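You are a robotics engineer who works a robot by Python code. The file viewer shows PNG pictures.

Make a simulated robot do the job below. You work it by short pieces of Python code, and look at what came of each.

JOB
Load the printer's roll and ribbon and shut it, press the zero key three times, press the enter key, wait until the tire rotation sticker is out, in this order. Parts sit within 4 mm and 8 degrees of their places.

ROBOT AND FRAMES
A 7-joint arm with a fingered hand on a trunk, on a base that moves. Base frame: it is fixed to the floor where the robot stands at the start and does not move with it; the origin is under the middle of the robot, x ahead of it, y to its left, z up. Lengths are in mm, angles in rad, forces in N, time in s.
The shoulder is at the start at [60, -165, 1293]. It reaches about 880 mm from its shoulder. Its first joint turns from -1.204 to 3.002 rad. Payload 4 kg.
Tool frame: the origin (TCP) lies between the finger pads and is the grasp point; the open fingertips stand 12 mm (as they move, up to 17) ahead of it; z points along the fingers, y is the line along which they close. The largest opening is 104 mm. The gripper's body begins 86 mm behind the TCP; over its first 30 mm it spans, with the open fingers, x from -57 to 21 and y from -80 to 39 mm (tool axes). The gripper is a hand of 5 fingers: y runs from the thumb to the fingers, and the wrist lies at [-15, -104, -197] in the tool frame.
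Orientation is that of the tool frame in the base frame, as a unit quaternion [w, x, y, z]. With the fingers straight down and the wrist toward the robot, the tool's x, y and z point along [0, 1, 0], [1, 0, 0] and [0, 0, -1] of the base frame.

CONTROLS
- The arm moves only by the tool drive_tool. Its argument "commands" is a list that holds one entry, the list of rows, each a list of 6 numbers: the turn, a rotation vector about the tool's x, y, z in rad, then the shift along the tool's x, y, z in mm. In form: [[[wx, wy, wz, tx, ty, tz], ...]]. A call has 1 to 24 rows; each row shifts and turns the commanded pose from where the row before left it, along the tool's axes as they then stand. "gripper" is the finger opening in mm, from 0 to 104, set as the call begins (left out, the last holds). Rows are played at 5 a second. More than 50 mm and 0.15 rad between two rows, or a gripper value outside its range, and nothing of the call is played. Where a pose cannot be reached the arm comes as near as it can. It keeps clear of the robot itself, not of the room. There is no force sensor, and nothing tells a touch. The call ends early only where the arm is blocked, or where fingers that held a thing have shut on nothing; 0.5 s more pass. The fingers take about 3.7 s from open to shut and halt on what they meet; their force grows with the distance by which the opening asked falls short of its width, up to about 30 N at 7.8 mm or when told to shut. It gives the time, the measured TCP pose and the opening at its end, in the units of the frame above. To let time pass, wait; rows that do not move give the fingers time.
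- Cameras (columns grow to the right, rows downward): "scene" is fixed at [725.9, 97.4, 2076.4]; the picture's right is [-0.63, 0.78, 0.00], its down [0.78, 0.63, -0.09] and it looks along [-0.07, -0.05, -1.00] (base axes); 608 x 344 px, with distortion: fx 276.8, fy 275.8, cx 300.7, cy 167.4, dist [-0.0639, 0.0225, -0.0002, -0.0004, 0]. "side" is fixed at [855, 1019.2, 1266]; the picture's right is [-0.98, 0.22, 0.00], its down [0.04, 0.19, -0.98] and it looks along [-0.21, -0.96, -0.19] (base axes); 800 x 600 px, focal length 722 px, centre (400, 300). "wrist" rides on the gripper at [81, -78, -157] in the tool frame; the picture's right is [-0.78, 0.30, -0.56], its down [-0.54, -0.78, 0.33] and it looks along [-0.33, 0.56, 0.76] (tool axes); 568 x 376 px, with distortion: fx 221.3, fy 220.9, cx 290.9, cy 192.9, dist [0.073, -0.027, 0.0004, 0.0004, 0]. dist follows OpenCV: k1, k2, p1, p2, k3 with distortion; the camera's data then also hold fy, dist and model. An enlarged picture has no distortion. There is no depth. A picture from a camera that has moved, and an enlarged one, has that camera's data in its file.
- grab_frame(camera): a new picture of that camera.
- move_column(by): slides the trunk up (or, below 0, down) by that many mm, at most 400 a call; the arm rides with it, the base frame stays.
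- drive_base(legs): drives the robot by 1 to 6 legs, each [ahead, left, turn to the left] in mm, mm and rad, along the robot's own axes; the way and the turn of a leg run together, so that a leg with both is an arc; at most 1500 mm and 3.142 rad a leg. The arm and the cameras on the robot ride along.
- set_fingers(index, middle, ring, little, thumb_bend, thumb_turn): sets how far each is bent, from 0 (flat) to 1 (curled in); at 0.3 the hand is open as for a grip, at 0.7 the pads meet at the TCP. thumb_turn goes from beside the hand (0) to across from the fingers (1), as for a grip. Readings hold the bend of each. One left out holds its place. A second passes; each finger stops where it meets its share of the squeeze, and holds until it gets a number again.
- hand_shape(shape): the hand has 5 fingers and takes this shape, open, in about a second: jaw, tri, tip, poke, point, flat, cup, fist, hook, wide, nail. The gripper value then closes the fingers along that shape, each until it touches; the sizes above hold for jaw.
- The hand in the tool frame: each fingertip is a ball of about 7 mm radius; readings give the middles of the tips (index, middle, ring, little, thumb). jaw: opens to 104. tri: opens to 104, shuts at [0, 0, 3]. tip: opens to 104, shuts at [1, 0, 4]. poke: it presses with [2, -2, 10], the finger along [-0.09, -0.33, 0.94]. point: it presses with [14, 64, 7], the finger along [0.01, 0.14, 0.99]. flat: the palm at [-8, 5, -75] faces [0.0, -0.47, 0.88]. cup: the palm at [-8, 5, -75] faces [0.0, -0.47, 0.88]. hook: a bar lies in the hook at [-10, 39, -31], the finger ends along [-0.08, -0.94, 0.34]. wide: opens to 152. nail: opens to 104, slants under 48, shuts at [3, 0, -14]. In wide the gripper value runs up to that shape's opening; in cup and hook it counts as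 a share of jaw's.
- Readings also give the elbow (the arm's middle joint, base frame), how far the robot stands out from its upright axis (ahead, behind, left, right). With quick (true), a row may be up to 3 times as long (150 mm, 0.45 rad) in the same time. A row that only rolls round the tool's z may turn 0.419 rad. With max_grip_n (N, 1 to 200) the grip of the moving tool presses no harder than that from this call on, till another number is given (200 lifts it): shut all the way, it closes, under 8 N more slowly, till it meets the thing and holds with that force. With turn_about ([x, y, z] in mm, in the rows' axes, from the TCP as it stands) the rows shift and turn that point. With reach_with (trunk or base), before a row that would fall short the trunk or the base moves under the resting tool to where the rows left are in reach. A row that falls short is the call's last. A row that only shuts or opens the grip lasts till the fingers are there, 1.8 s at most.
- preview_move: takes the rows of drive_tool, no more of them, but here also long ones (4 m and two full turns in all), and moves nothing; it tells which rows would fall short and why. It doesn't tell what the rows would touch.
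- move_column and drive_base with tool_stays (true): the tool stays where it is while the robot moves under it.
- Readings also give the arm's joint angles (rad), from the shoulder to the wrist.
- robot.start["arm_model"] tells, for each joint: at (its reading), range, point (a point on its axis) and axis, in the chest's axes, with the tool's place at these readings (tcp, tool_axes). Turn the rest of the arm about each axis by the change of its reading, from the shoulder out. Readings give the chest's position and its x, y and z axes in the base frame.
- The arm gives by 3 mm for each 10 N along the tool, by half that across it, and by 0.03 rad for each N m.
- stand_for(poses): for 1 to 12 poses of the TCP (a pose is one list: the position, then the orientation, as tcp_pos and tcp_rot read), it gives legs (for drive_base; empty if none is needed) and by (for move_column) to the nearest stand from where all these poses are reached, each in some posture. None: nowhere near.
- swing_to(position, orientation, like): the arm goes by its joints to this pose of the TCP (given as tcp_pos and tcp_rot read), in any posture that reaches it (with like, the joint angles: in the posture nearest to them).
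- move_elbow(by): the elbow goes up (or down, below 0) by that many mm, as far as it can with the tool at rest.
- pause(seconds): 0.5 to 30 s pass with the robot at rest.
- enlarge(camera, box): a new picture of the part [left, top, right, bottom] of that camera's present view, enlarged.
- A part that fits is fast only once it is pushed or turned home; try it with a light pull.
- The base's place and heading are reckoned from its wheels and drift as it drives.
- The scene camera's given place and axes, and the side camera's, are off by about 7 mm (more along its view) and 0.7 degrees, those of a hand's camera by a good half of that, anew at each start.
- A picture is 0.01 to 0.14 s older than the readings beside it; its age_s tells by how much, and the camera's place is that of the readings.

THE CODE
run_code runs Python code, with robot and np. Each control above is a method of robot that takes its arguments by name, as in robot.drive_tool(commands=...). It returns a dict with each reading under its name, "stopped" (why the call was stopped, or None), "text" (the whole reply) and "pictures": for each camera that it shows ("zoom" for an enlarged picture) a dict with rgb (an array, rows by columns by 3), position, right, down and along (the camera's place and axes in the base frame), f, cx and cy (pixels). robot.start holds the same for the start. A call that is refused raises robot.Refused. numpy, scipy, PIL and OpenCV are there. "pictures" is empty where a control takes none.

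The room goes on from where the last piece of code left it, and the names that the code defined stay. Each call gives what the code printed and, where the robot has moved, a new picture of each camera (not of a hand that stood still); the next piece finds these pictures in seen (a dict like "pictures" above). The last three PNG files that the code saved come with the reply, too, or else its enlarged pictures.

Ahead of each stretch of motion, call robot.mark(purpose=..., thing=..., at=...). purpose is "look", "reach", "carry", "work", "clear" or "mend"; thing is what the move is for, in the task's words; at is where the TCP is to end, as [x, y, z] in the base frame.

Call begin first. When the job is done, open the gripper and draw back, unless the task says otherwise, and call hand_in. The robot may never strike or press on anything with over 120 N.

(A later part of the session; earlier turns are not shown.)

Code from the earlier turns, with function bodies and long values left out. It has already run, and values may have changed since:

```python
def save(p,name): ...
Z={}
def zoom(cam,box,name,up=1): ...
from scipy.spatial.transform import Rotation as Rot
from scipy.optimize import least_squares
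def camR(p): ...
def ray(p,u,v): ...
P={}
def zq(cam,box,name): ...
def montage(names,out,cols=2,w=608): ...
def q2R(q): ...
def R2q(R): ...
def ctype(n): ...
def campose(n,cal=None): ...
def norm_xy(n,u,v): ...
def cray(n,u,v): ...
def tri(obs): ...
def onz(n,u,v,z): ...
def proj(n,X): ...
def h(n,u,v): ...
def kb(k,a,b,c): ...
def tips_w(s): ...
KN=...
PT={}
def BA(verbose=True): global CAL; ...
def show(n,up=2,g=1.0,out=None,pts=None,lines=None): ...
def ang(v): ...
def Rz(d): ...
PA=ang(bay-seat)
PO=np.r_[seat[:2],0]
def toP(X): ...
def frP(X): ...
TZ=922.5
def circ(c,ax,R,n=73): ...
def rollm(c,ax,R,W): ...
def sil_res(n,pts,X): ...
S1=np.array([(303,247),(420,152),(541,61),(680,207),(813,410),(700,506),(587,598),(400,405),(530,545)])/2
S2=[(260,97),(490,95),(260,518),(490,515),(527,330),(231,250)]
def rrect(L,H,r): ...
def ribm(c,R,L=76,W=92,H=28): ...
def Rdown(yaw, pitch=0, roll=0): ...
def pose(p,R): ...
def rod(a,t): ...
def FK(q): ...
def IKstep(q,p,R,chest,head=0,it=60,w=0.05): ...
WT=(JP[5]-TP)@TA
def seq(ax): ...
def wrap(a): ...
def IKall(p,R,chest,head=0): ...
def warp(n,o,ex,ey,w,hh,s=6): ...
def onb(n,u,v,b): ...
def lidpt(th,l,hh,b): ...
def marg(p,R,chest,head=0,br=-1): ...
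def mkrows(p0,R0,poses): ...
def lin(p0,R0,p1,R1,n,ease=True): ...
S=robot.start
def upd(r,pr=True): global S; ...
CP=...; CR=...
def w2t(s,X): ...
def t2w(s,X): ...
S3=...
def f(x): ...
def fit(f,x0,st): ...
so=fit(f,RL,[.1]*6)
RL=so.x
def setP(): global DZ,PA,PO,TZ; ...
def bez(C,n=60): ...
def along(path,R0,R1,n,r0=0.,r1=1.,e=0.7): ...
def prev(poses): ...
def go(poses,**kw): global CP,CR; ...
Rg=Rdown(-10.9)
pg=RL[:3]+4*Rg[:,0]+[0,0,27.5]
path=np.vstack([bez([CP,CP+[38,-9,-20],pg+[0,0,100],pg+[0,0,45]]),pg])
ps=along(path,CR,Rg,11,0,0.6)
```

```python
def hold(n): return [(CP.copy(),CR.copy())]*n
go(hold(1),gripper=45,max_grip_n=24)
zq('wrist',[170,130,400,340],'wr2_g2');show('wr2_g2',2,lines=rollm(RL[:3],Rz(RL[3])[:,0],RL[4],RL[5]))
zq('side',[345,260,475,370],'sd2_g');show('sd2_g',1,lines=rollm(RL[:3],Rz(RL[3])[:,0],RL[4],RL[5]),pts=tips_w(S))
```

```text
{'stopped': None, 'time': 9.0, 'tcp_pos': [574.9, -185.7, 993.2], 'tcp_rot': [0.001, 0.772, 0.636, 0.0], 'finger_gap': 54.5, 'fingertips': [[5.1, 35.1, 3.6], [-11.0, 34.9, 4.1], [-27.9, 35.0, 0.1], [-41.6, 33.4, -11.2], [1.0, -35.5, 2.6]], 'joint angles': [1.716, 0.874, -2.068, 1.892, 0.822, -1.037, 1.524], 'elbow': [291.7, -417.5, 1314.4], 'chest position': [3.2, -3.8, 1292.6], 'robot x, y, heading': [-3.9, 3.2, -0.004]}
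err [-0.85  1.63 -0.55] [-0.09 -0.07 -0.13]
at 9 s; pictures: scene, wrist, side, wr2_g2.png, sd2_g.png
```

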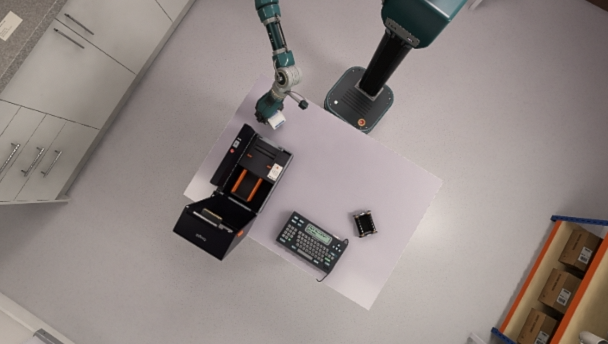

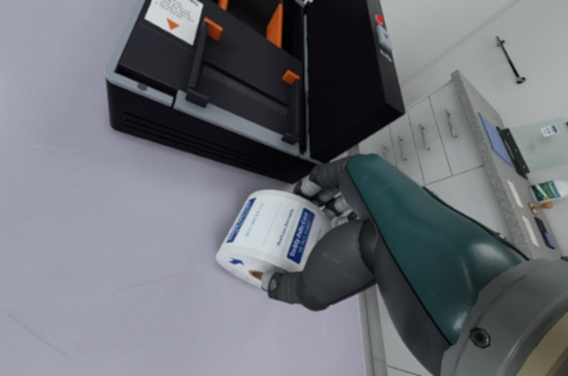

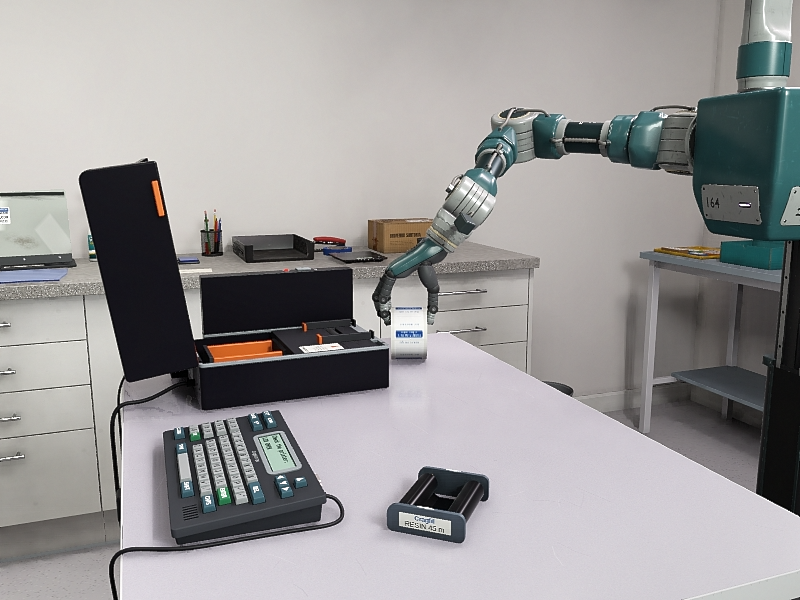

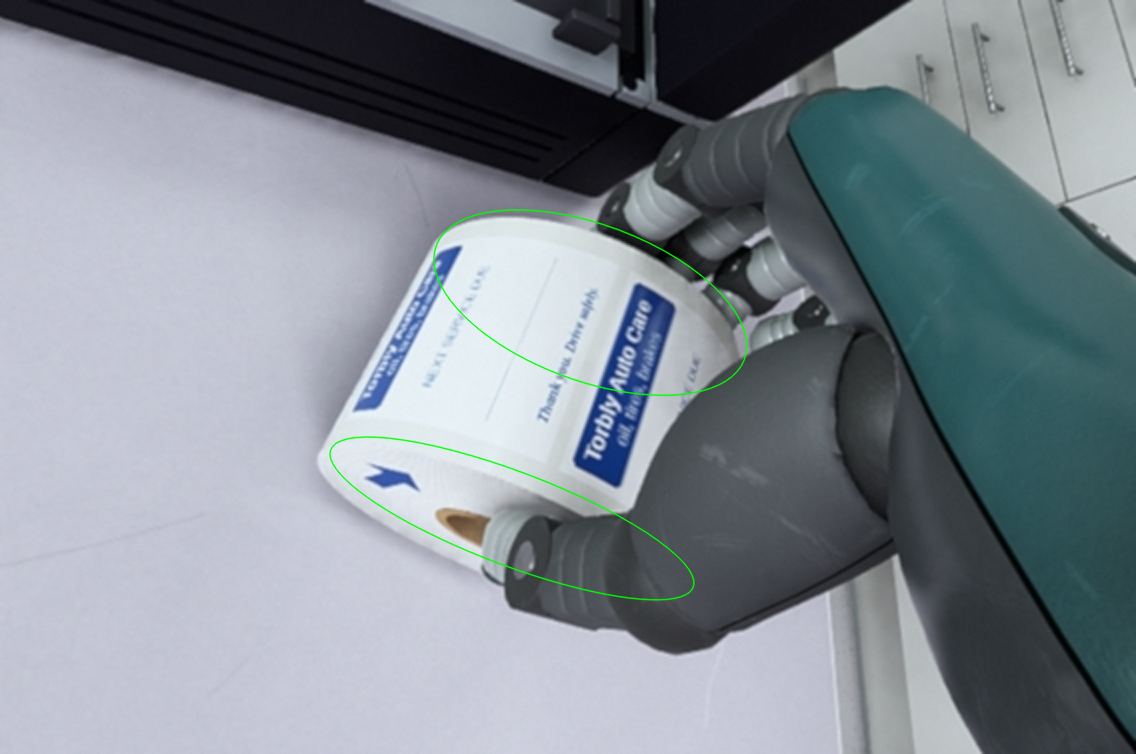

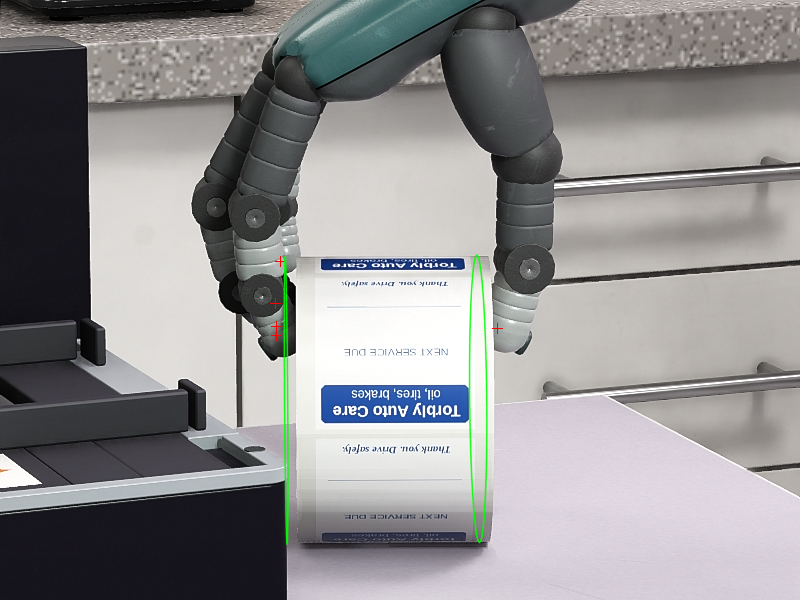

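```python
Rb=Rdown(PA-90,0,15);print(Rb, toP(frP([149,0,1015])+Rb@WT))
for nm,p,R,ch,hd in [('lift',[560,-215,1178],Rdown(-84,0,15),[0,0,1380],0),('lift',[560,-215,1178],Rdown(-65,0,10),[0,0,1380],0),('pre',frP([145,0,1090]),Rb,[245,190,1380],4),('pl',frP([145,0,1015]),Rb,[245,190,1380],4)]: print(nm,*marg(p,R,ch,hd))
robot.mark(purpose='carry',thing='roll',at=frP([146,0,1016]).tolist())
r=upd(robot.move_column(by=87));CP=CP+[0,0,87]
print(np.array(r['tcp_pos'])-CP)
```

```text
[[ 0.95  0.16  0.26]
 [ 0.16 -0.99  0.04]
 [ 0.26  0.   -0.97]] [  83.44  104.38 1201.64]
lift 0.3293823845664381 [ 1.94  0.7  -2.1   1.85  1.22 -1.65  2.67] [ 314.87 -369.85 1468.69]
lift 0.4489404482179673 [ 1.92  0.8  -2.05  1.91  1.12 -1.56  2.32] [ 296.48 -395.01 1457.6 ]
pre 0.500028861982293 [ 1.69  0.9  -2.05  1.7   0.96 -1.48  2.5 ] [ 557.53 -207.87 1398.46]
pl 0.5204418228936731 [ 1.32  0.89 -1.75  1.6   0.74 -1.49  2.47] [ 552.98 -205.49 1319.5 ]
{'stopped': None, 'time': 10.7, 'tcp_pos': [575.7, -186.1, 1079.9], 'tcp_rot': [0.001, 0.772, 0.636, -0.001], 'finger_gap': 51.2, 'fingertips': [[5.2, 35.3, 4.4], [-11.0, 34.9, 4.1], [-27.4, 35.3, -0.8], [-41.5, 30.9, -12.0], [0.0, -36.1, 3.3]], 'joint angles': [1.724, 0.871, -2.079, 1.892, 0.827, -1.033, 1.527], 'elbow': [292.1, -412.4, 1405.6], 'chest position': [5.1, -4.4, 1379.3], 'robot x, y, heading': [-3.9, 3.2, -0.004]}
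[-0.05  1.23 -0.85]
at 11 s; pictures: scene, wrist, side
```

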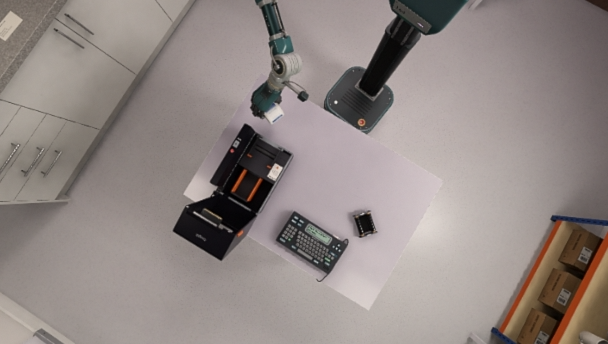

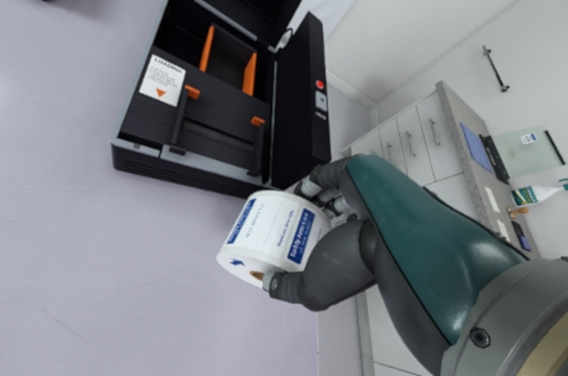

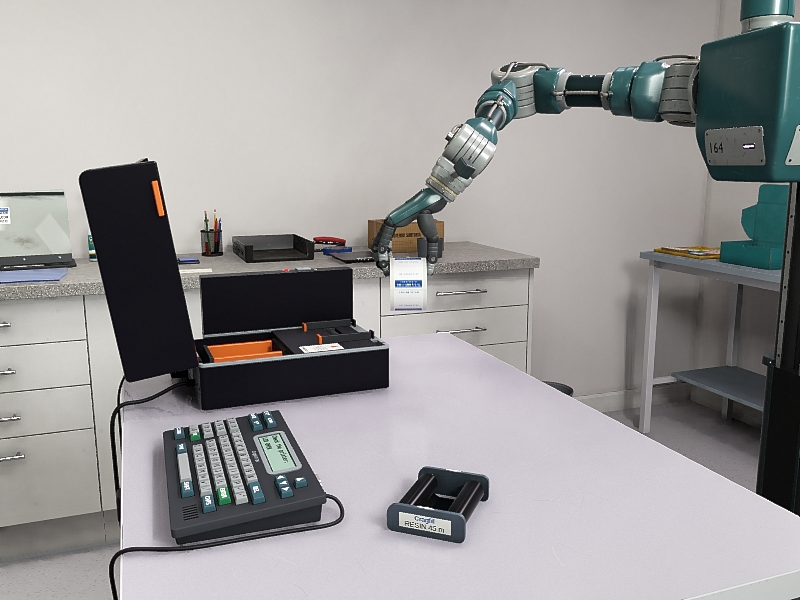

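```python
p1=np.array([562,-205,1175.]);R1=Rdown(-72,0,12)
ps=along(bez([CP,CP+[-4,0,60],p1]),CR,R1,12,0.05,1,e=0.5)
if prev(ps): go(ps)
```

```text
max step 10.1 0.118
every row is in reach
fingertips at the last pose, as now bent (base frame): [[578.0, -235.0, 1172.0], [563.0, -240.0, 1169.0], [548.0, -245.0, 1170.0], [530.0, -246.0, 1178.0], [551.0, -170.0, 1172.0]]
{'stopped': None, 'time': 13.6, 'tcp_pos': [561.4, -202.1, 1175.4], 'tcp_rot': [-0.018, 0.982, 0.157, 0.105], 'finger_gap': 50.8, 'fingertips': [[6.0, 33.9, 4.6], [-11.0, 34.9, 4.1], [-27.4, 35.3, -0.8], [-41.5, 30.9, -12.0], [0.0, -36.1, 3.3]], 'joint angles': [1.784, 0.773, -1.88, 1.909, 1.079, -1.717, 2.443], 'elbow': [312.9, -388.8, 1426.6], 'chest position': [3.5, -3.4, 1380.2], 'robot x, y, heading': [-3.9, 3.2, -0.004]}
err [-0.6  2.9  0.4] [ 0.2  -0.17  0.18]
at 14 s; pictures: scene, wrist, side
```

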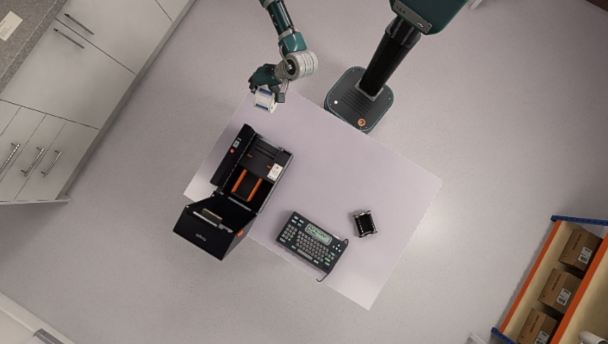

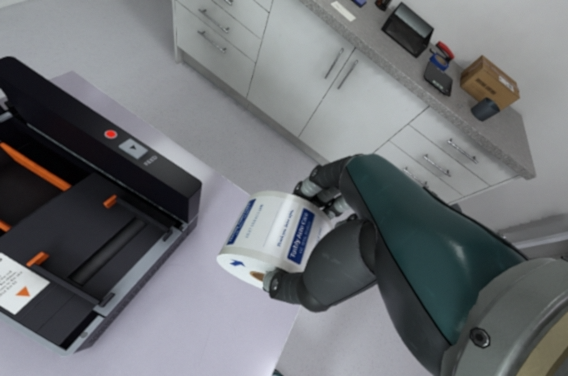

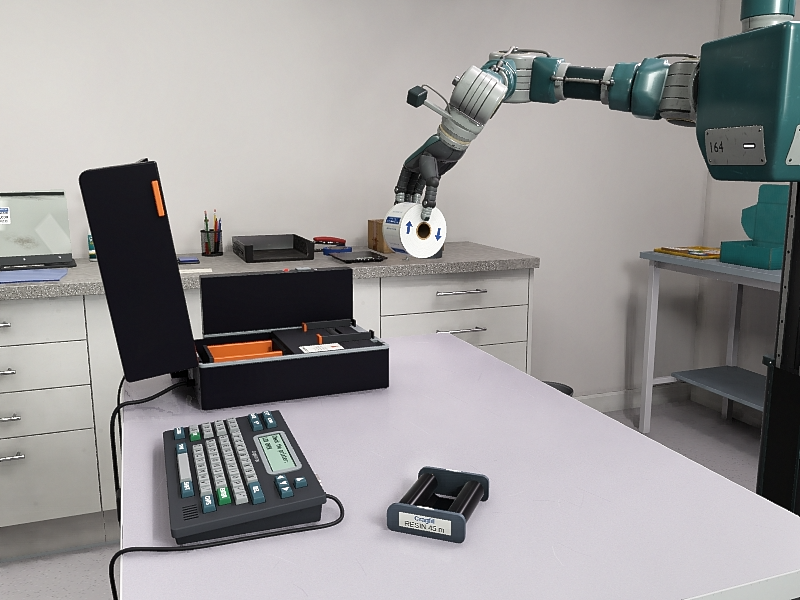

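```python
Sb=S
r=upd(robot.drive_base(legs=[[252,180,0.07]]));print(r['text'])
```

```text
{'stopped': None, 'time': 16.3, 'tcp_pos': [818.8, 22.6, 1175.5], 'tcp_rot': [-0.021, 0.976, 0.192, 0.102], 'finger_gap': 51.2, 'fingertips': [[6.0, 33.9, 4.6], [-11.0, 34.9, 4.1], [-28.7, 35.1, 0.2], [-41.5, 30.9, -12.0], [0.0, -36.1, 3.3]], 'joint angles': [1.784, 0.771, -1.881, 1.908, 1.079, -1.717, 2.442], 'elbow': [579.0, -181.2, 1427.7], 'chest position': [249.3, 182.4, 1379.4], 'robot x, y, heading': [244.4, 187.8, 0.072]}
time: 16.3
tcp_pos: [818.8, 22.6, 1175.5]
tcp_rot: [-0.021, 0.976, 0.192, 0.102]
finger_gap: 51.2
shape: jaw
bend: [0.49, 0.49, 0.49, 0.55, 0.51, 1.0]
fingertips: [[6.0, 33.9, 4.6], [-11.0, 34.9, 4.1], [-28.7, 35.1, 0.2], [-41.5, 30.9, -12.0], [0.0, -36.1, 3.3]]
joint angles: [1.784, 0.771, -1.881, 1.908, 1.079, -1.717, 2.442]
elbow: [579.0, -181.2, 1427.7]
trunk travel left (down, up): [-875.0, 35.0]
robot x, y, heading: [244.4, 187.8, 0.072]
stands out: [591.0, 240.0, 240.0, 464.0]
chest position: [249.3, 182.4, 1379.4]
chest axes: [[0.9976, 0.0691, -0.0035], [-0.0691, 0.9976, 0.0024], [0.0037, -0.0022, 1.0]]
at 16 s; pictures: scene, wrist, side
```

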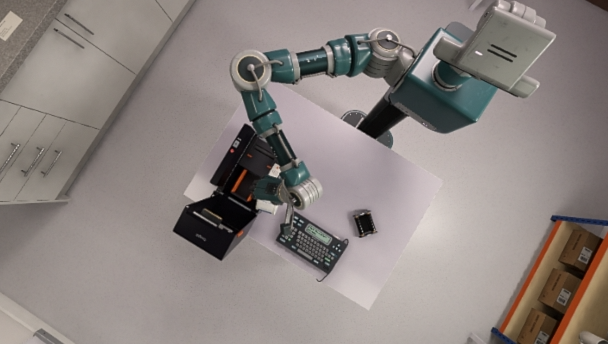

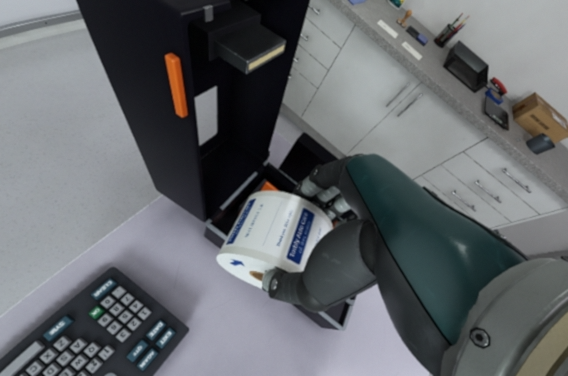

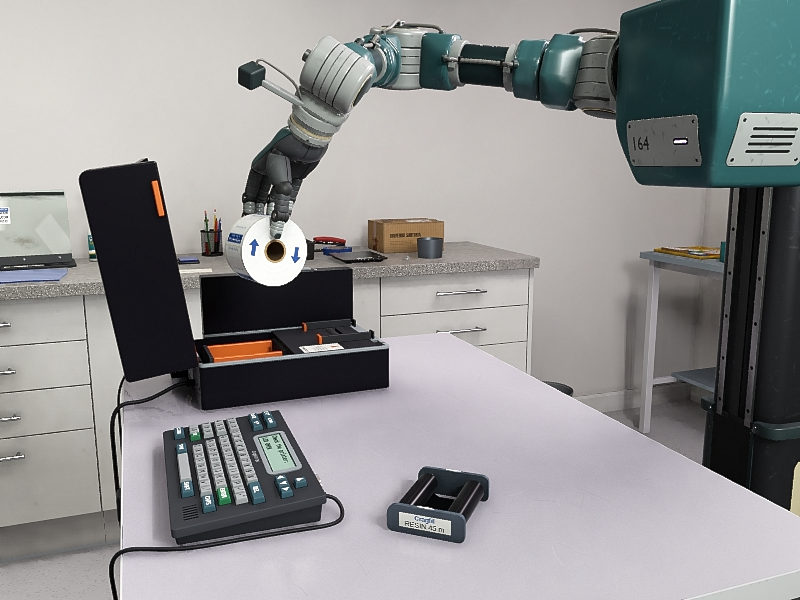

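```python
S3r=S
zq('wrist',[0,255,200,376],'wr3_kb');show('wr3_kb',2,pts=[PT[k] for k in ('n0','ok','n1')])
zq('wrist',[195,175,345,300],'wr3_roll');show('wr3_roll',2)
zq('side',[210,190,330,295],'sd3_roll');show('sd3_roll',1)
```

```text
at 16 s; pictures: wr3_kb.png, wr3_roll.png, sd3_roll.png
```

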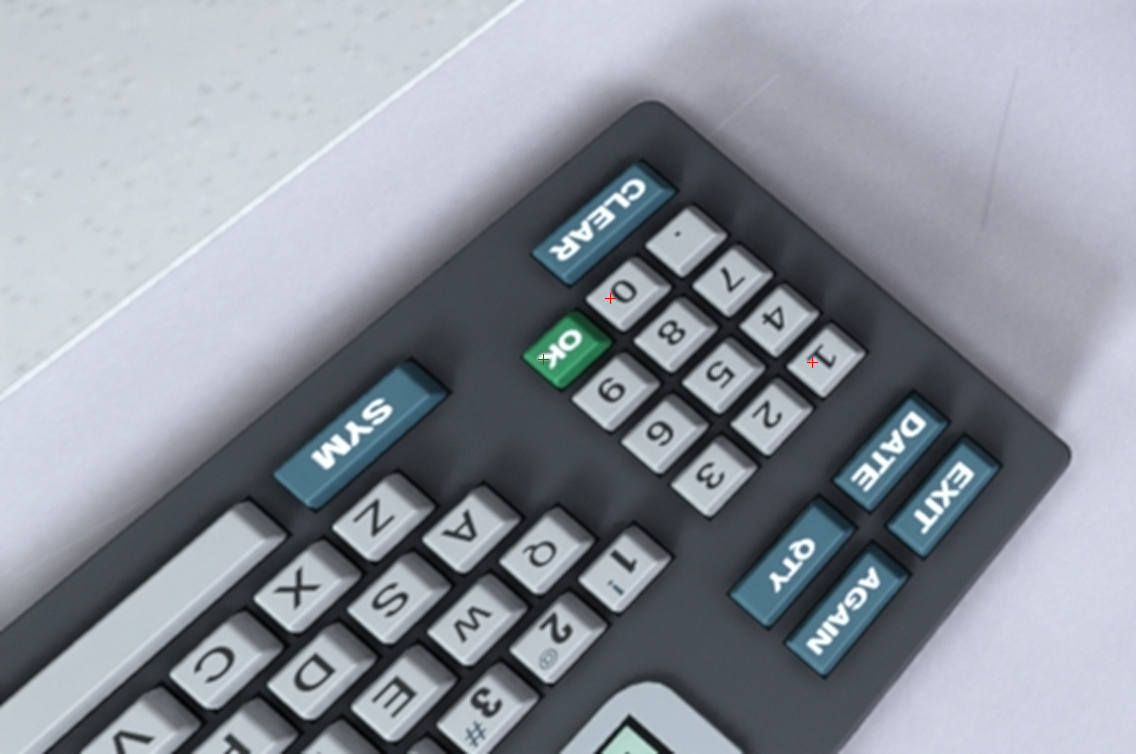

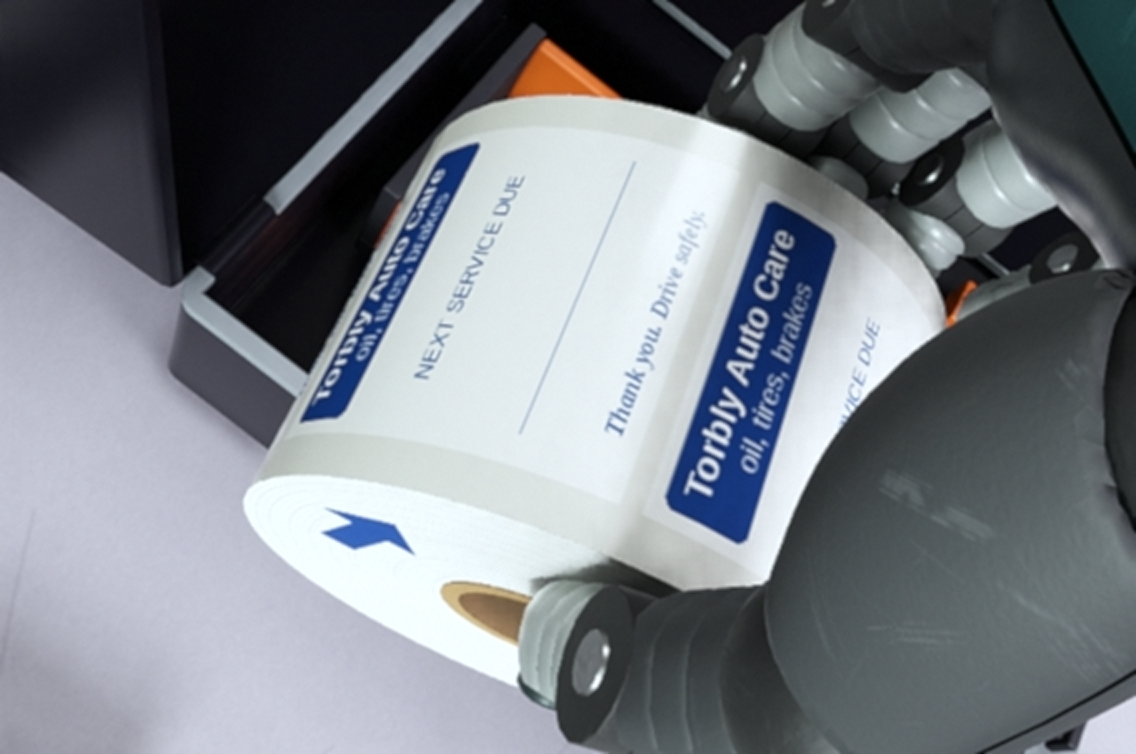

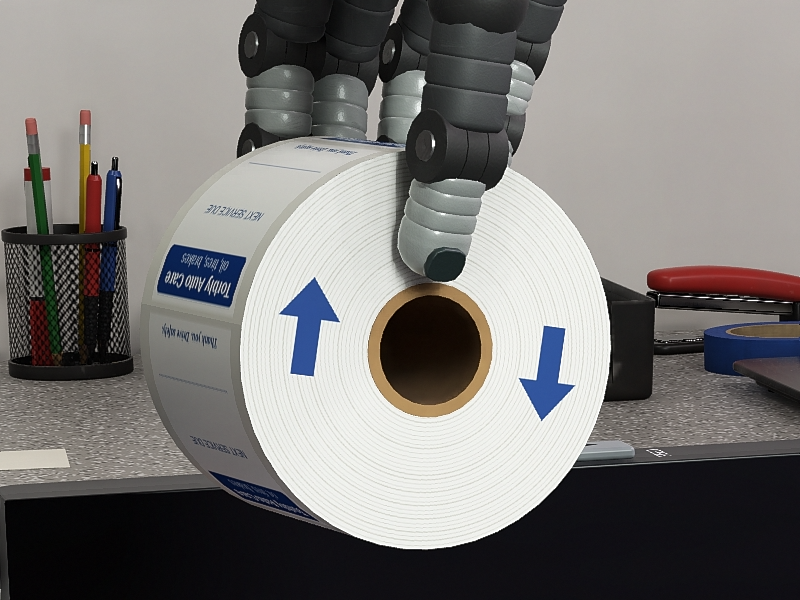

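```python
zq('scene',[240,170,300,220],'sc3_roll');show('sc3_roll',2,pts=tips_w(S))
zq('wrist',[150,0,300,125],'wr3_head');show('wr3_head',2,0.7,pts=[PT[k] for k in ('head1','head2')])
zq('wrist',[290,285,380,345],'wr3_dot');show('wr3_dot',2,0.7,pts=[PT[k] for k in ('dot',)])
```

```text
at 16 s; pictures: sc3_roll.png, wr3_head.png, wr3_dot.png
```

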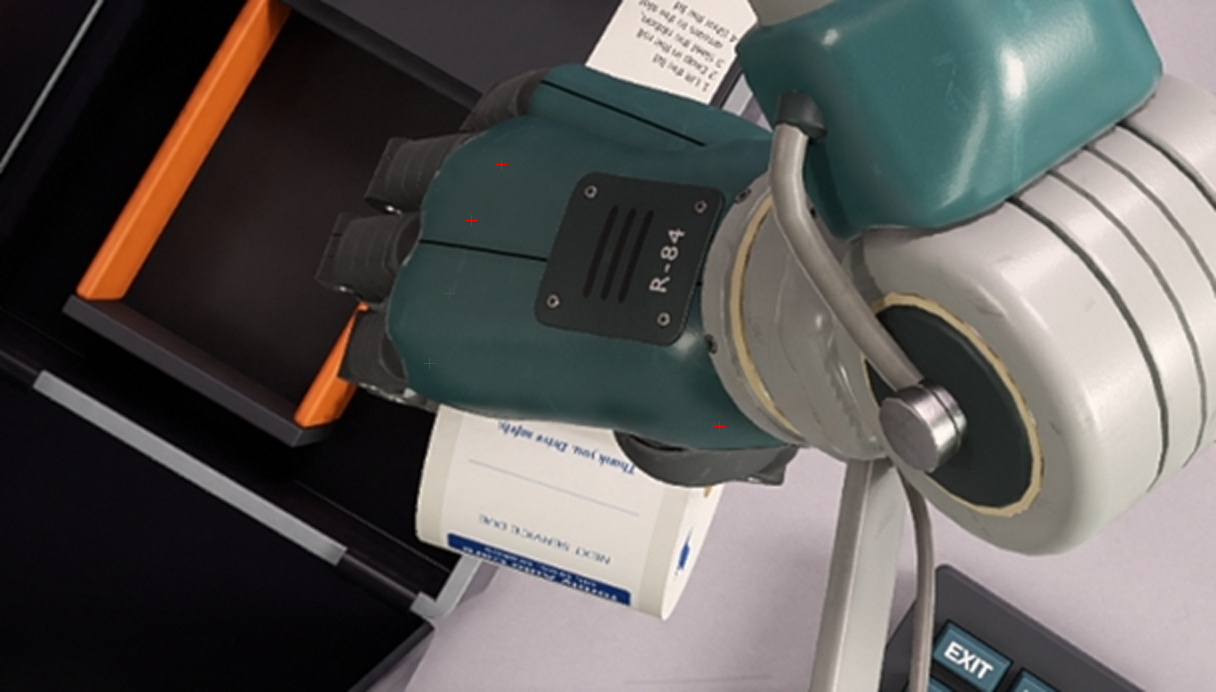

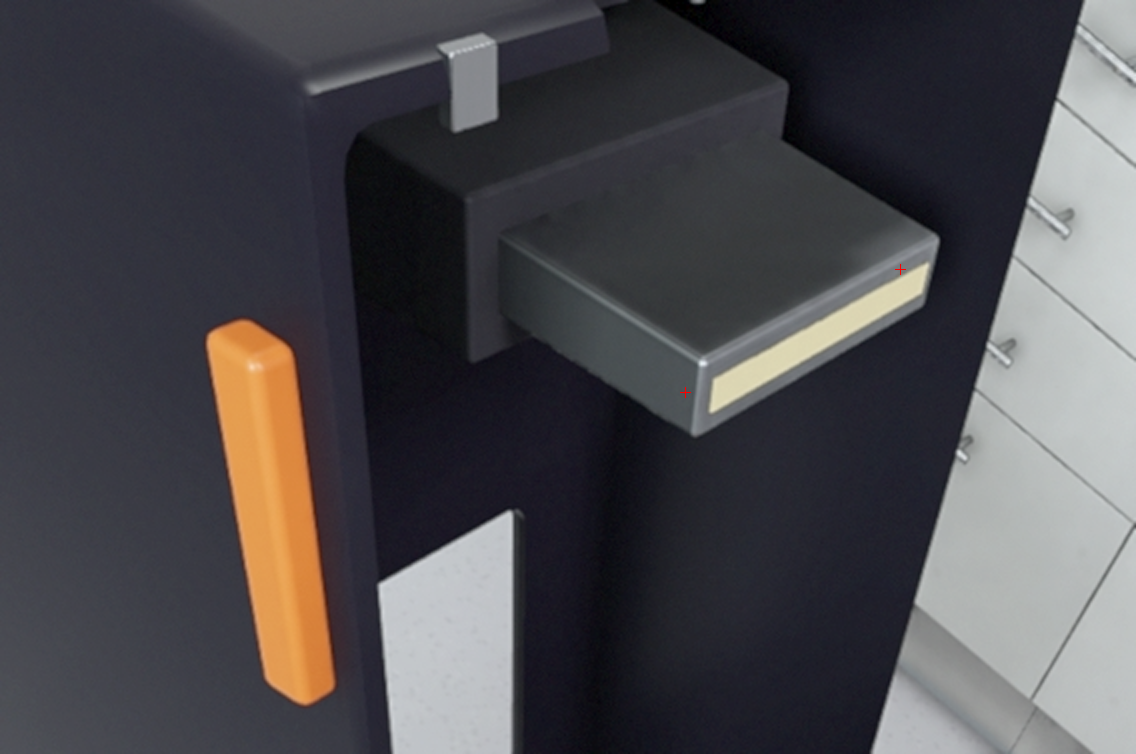

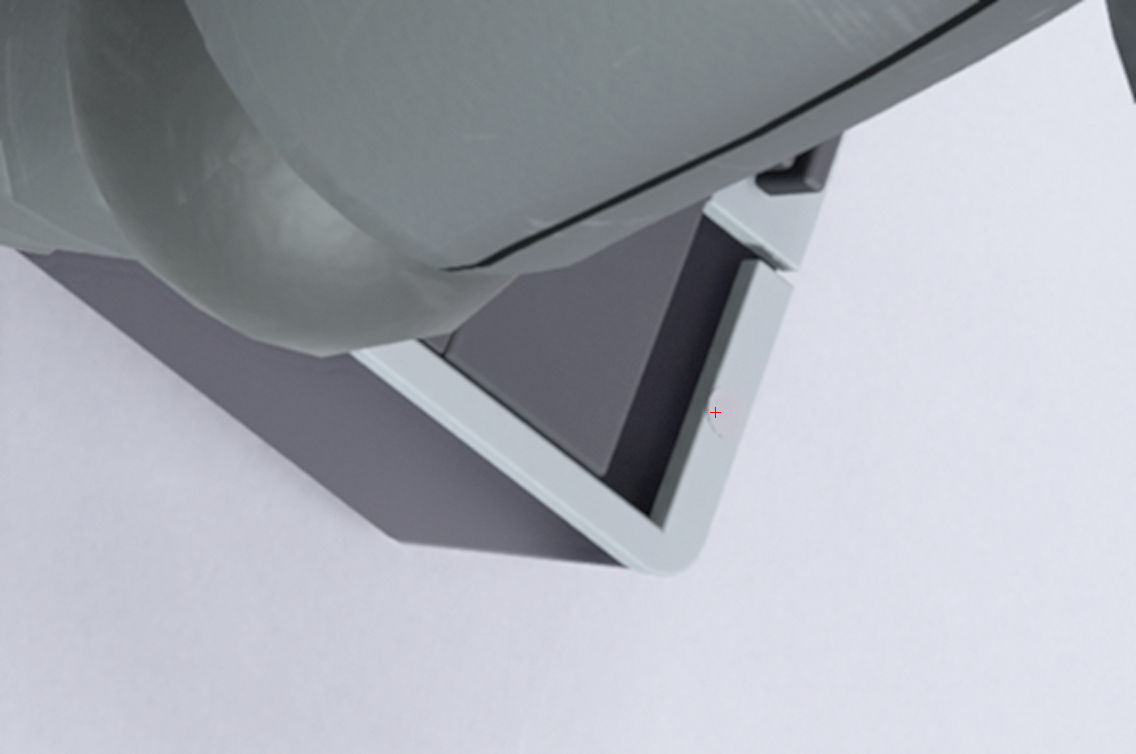

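```python
def locate(s,obs,names=(),sp=5,sr=0.5):
    p=np.array(s['tcp_pos'],float);R=q2R(s['tcp_rot'])
    names=set(names)|set(o[0] for o,_ in obs)
    for n in names:
        z=Z[n];z.setdefault('pos_raw',np.array(z['position'],float));z['position']=z['pos_raw'].copy();z['R0']=camR(z)
    rays=[(cray(*o),np.array(X)) for o,X in obs]
    def f(x):
        D=Rot.from_rotvec(np.radians(x[3:])).as_matrix();r=[x[:3]/sp,x[3:]/sr]
        for (o,d),X in rays: r.append(np.cross(X-(D@(o-p)+p+x[:3]),D@d)/0.5)
        return np.concatenate(r)
    so=least_squares(f,np.zeros(6),loss='soft_l1');x=so.x;D=Rot.from_rotvec(np.radians(x[3:])).as_matrix()
    print('true-read',x,'res',(np.linalg.norm(so.fun[6:].reshape(-1,3),axis=1)*.5))
    for n in names: Z[n]['position']=D@(Z[n]['pos_raw']-p)+p+x[:3];Z[n]['R0']=D@Z[n]['R0']
    return p+x[:3],D@R
a1=tri([h('sc3_roll',639,515),('sd3_roll',321,171)]);a2=tri([h('sc3_roll',469,460),('sd3_roll',249,163)]);print(a1,a2)
obs=[(h('wr3_kb',623,292),PT['n0']),(h('wr3_kb',561,349),PT['ok']),(h('wr3_kb',823,358),PT['n1']),(h('wr3_head',712,395),PT['head2']),(h('wr3_head',926,277),PT['head1']),(h('wr3_dot',728,413),PT['dot']),(h('wr3_roll',546,41),PT['g1r']),(h('wr3_roll',268,200),PT['hg2']),(h('wr3_roll',520,434),a1[0]),(h('wr3_roll',636,162),a2[0])]
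tp,tR=locate(S,obs);print(tp)
def axv(yaw,el): return Rz(yaw)@np.array([np.cos(np.radians(el)),0,np.sin(np.radians(el))])
Sa=[(611,348),(420,549),(140,325),(300,137),(260,505),(567,480)]
Sf=[(241,345),(611,348),(420,549)]
Sw=np.array([(244,500),(350,302),(540,95),(700,116),(870,205),(940,295),(400,625),(500,676)])/2
Swf=np.array([(244,500),(300,476),(450,505),(400,625)])/2
Sc=np.array([(417,500),(540,578),(712,520),(432,430)])/2
def f(x):
    L=rollm(x[:3],axv(x[3],x[4]),46.1,61.7);X=np.vstack(L)
    return np.r_[sil_res('sd3_roll',Sa,X),sil_res('sd3_roll',Sf,L[1]),sil_res('wr3_roll',Sw,X),sil_res('wr3_roll',Swf,L[1]),sil_res('sc3_roll',Sc,X),proj('sd3_roll',L[1][:-1].mean(0))[0]-[430,350]]
so=fit(f,np.r_[tp+tR@[-4,-3,27],-68,0],[.1]*5);print(so.x,so.fun);x=so.x
rc_t=tR.T@(x[:3]-tp);ra_t=tR.T@axv(x[3],x[4]);print('in tool',rc_t,np.degrees(ra_t))
b1=tri([h('sc3_roll',639,515),('sd3_roll',321,171),h('wr3_roll',520,434)])[0];b2=tri([h('sc3_roll',469,460),('sd3_roll',249,163),h('wr3_roll',636,162)])[0];print(ang(b2-b1),b2-b1)
L=rollm(x[:3],axv(x[3],x[4]),46.1,61.7);show('sd3_roll',1,lines=L);show('sc3_roll',2,lines=L)
```

```text
(array([ 831.84,   55.76, 1187.48]), [0.0, 0.0]) (array([ 847.4 ,   17.11, 1186.71]), [0.0, 0.0])
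true-read [ 1.47  3.2  -0.24 -0.24  0.05  0.28] res [0.3  0.74 0.48 0.32 0.5  0.23 0.85 1.61 0.21 0.28]
[ 820.27   25.8  1175.26]
[ 820.06   28.65 1146.33  -68.38    0.14] [ 1.01  1.02  0.91  3.29  0.2  -3.03  0.94  1.01  1.02 -0.29  0.4   0.41 -0.4   0.38  2.58  1.95  0.11 -0.29 -0.22  0.81  1.95 -0.09 -0.02 -1.63
 -0.18  1.06  0.48]
in tool [-5.05 -2.76 28.5 ] [-0.9  57.29 -0.23]
-68.2211800506921 [ 15.48 -38.73  -0.71]
at 16 s; pictures: sd3_roll.png, sc3_roll.png
```

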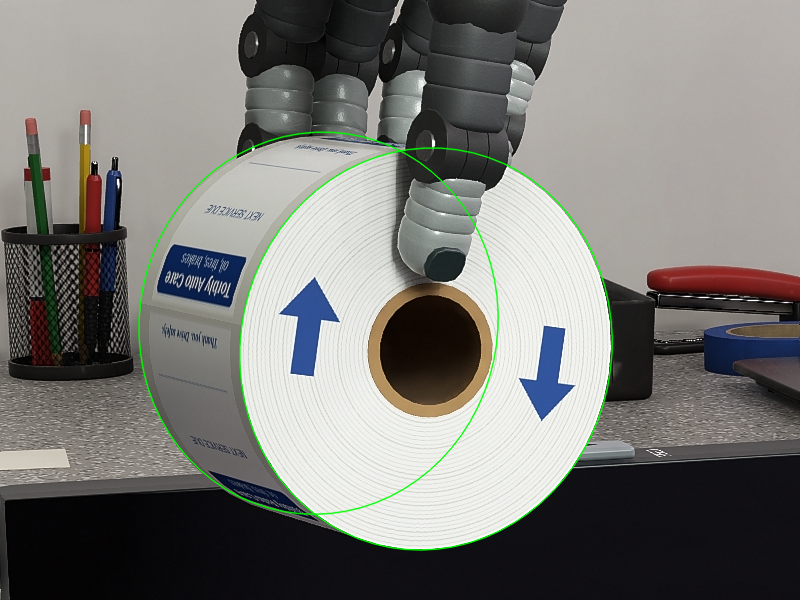

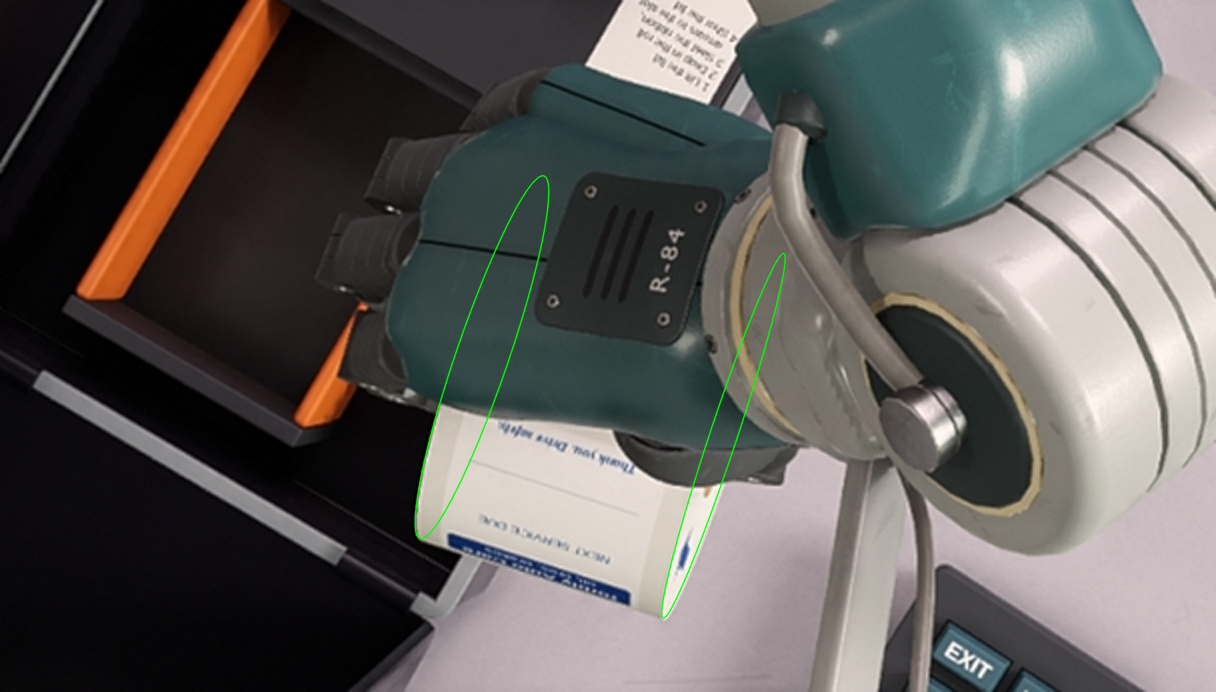

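```python
CP,CR=tp.copy(),tR.copy();DR=tp-np.array(S['tcp_pos'])
ra_t=tR.T@axv(-68.3,-0.5)
def align(a,b):
    c=np.cross(a,b);return Rot.from_rotvec(c/np.linalg.norm(c)*np.arctan2(np.linalg.norm(c),a@b)).as_matrix()
Rb=Rdown(PA-90,0,13);Rb=align(Rb@ra_t,axv(PA-90,0))@Rb
pb=frP([149.2,0,1036])-Rb@rc_t
ps=along(bez([CP,np.r_[CP[:2]*.3+pb[:2]*.7,1165],pb+[0,0,60],pb]),CR,Rb,11,0,0.7)
robot.mark(purpose='carry',thing='roll',at=(pb-[0,0,46]-DR).tolist())
if prev(ps): go(ps)
L=rollm(frP([149.2,0,1036]),axv(PA-90,0),46.1,61.7)
zq('side',[185,260,315,375],'sd4_roll');show('sd4_roll',1,lines=L)
zq('scene',[218,160,278,210],'sc4_roll');show('sc4_roll',2,0.7,lines=L)
zq('wrist',[165,150,365,320],'wr4_roll');show('wr4_roll',2,0.7)
```

```text
max step 22.6 0.038
every row is in reach
fingertips at the last pose, as now bent (base frame): [[863.0, -130.0, 1062.0], [847.0, -134.0, 1058.0], [830.0, -137.0, 1058.0], [813.0, -134.0, 1066.0], [845.0, -62.0, 1061.0]]
{'stopped': None, 'time': 18.8, 'tcp_pos': [850.5, -96.1, 1064.7], 'tcp_rot': [-0.007, 0.99, 0.09, 0.113], 'finger_gap': 51.2, 'fingertips': [[6.0, 33.9, 4.6], [-11.0, 34.9, 4.1], [-28.7, 35.1, 0.2], [-41.5, 30.9, -12.0], [0.0, -36.1, 3.3]], 'joint angles': [1.587, 0.887, -1.969, 1.674, 0.909, -1.506, 2.473], 'elbow': [561.0, -208.9, 1374.1], 'chest position': [248.9, 180.2, 1380.3], 'robot x, y, heading': [244.6, 188.0, 0.072]}
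err [-2.76 -2.69 -0.23] [0.24 0.05 0.05]
at 19 s; pictures: scene, wrist, side, sd4_roll.png, sc4_roll.png, wr4_roll.png
```

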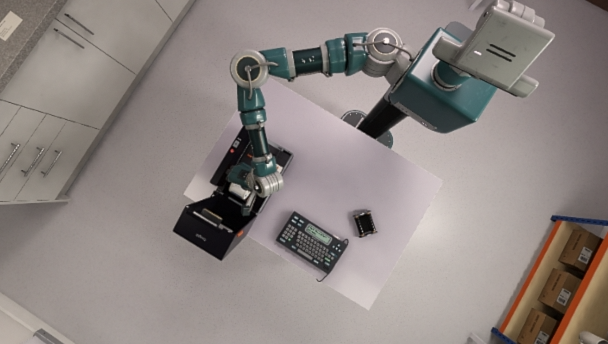

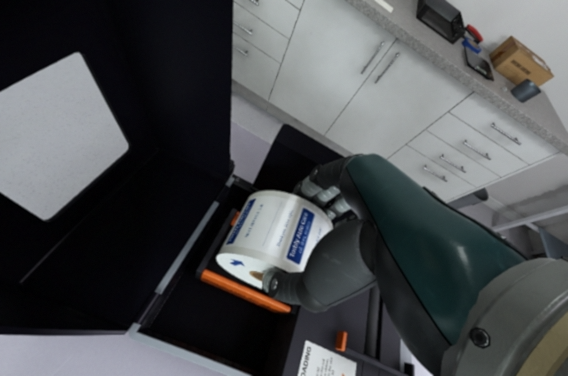

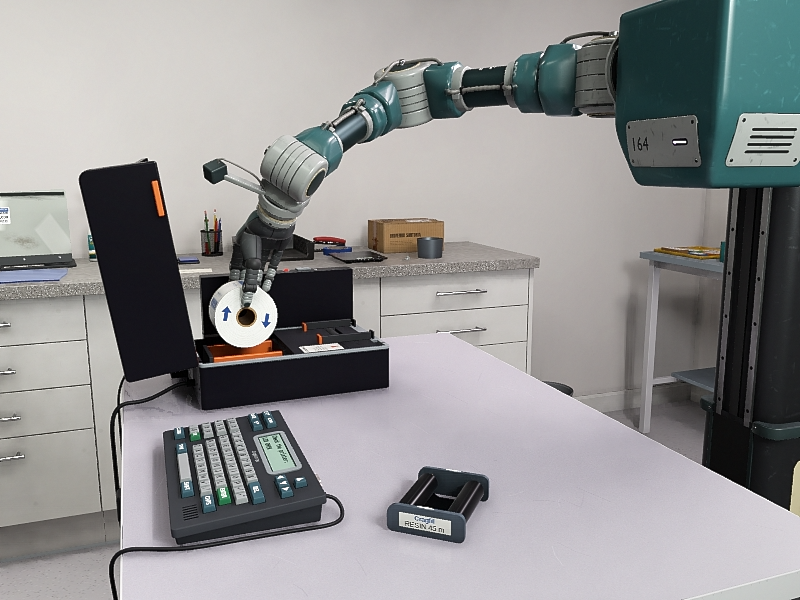

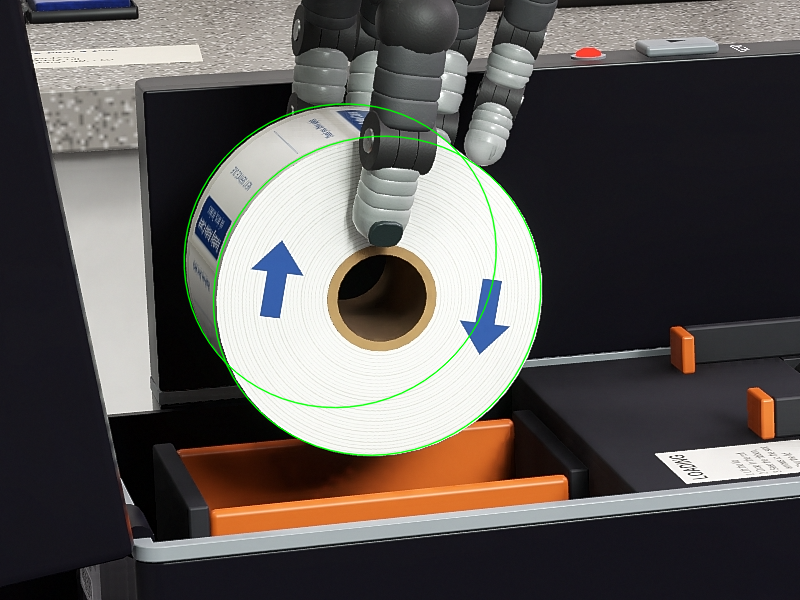

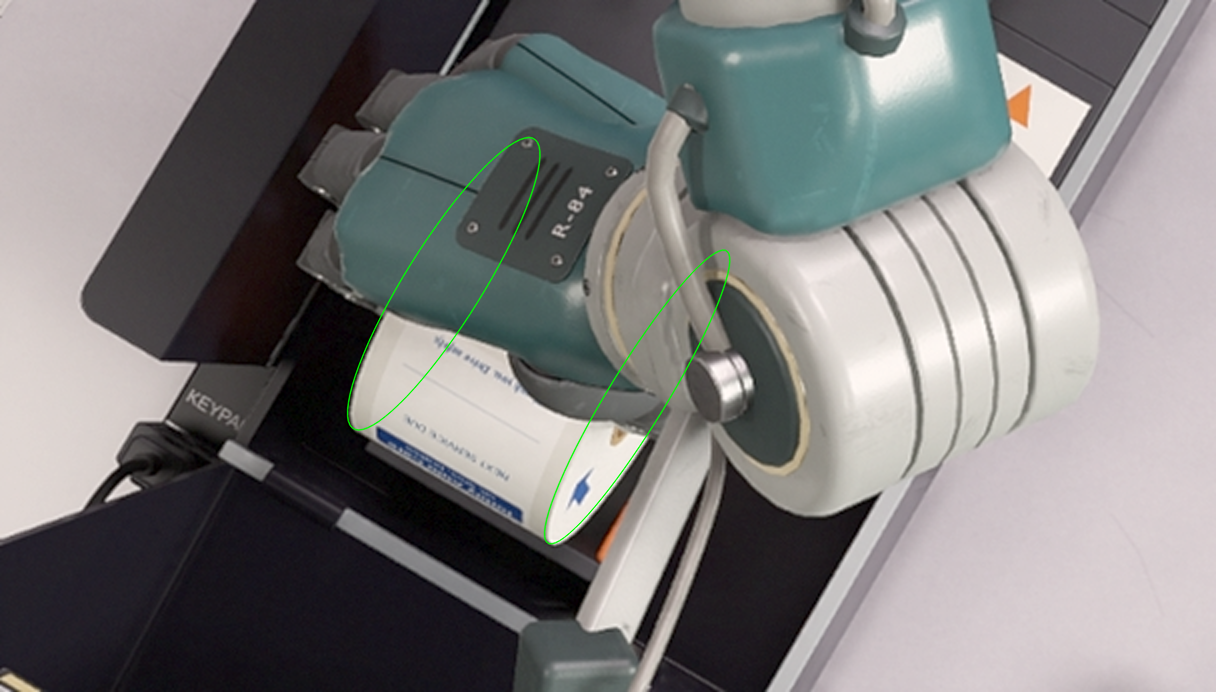

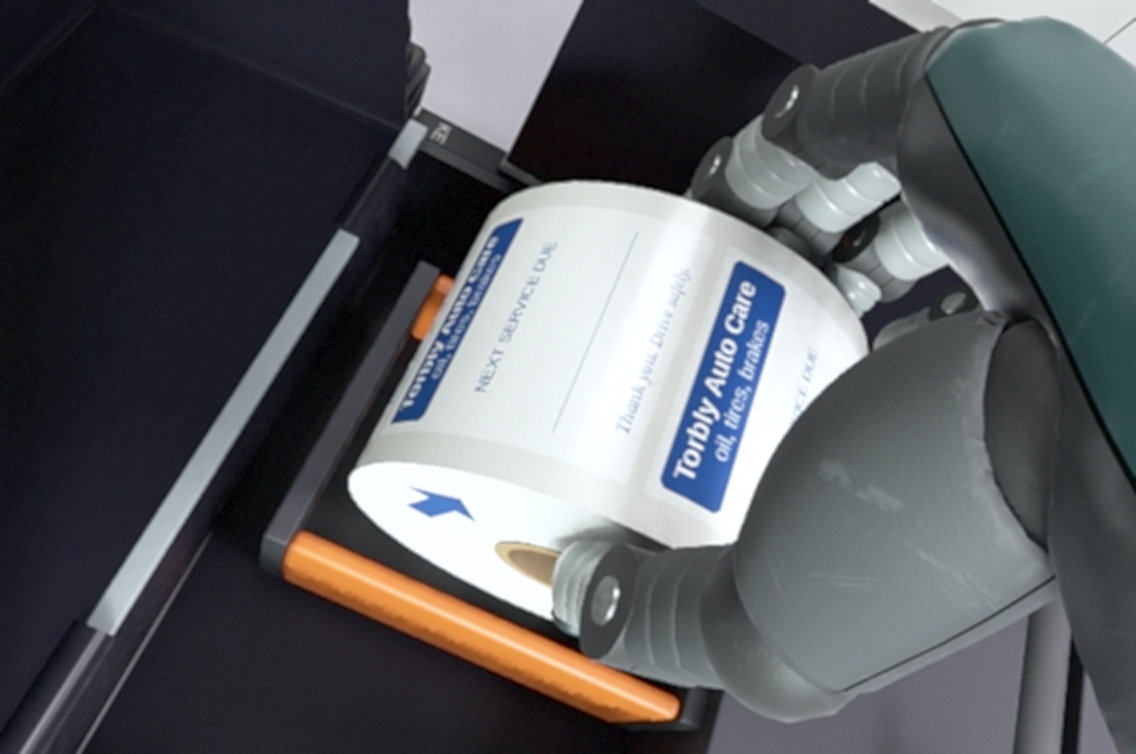

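```python
fl=tri([h('sc_bay2',418,448),h('wr_bay',497,384),h('wr1_seat',832,165)]);print(toP(fl[0]),fl[1])
zc=fl[0][2]+46.1;print(zc);assert 987<zc<992
ps=lin(CP,CR,CP+[0,0,zc-1036],CR,7)
go(ps)
L=rollm(frP([149.2,0,zc]),axv(PA-90,0),46.1,61.7)
zq('side',[185,280,315,390],'sd5_roll');show('sd5_roll',1,lines=L)
zq('wrist',[165,150,365,320],'wr5_roll');show('wr5_roll',2,0.7)
```

```text
[198.72 -33.86 942.91] [0.3, 0.3, 0.4]
989.011494820855
{'stopped': None, 'time': 20.5, 'tcp_pos': [851.2, -96.6, 1017.7], 'tcp_rot': [-0.007, 0.99, 0.09, 0.113], 'finger_gap': 51.2, 'fingertips': [[6.0, 33.9, 4.6], [-11.0, 34.9, 4.1], [-28.7, 35.1, 0.2], [-41.5, 30.9, -12.0], [0.0, -36.1, 3.3]], 'joint angles': [1.511, 0.846, -2.002, 1.613, 0.871, -1.435, 2.525], 'elbow': [568.1, -200.0, 1357.0], 'chest position': [248.5, 181.2, 1377.6], 'robot x, y, heading': [244.7, 188.0, 0.072]}
err [-2.06 -3.19 -0.24] [0.24 0.05 0.05]
at 21 s; pictures: scene, wrist, side, sd5_roll.png, wr5_roll.png
```

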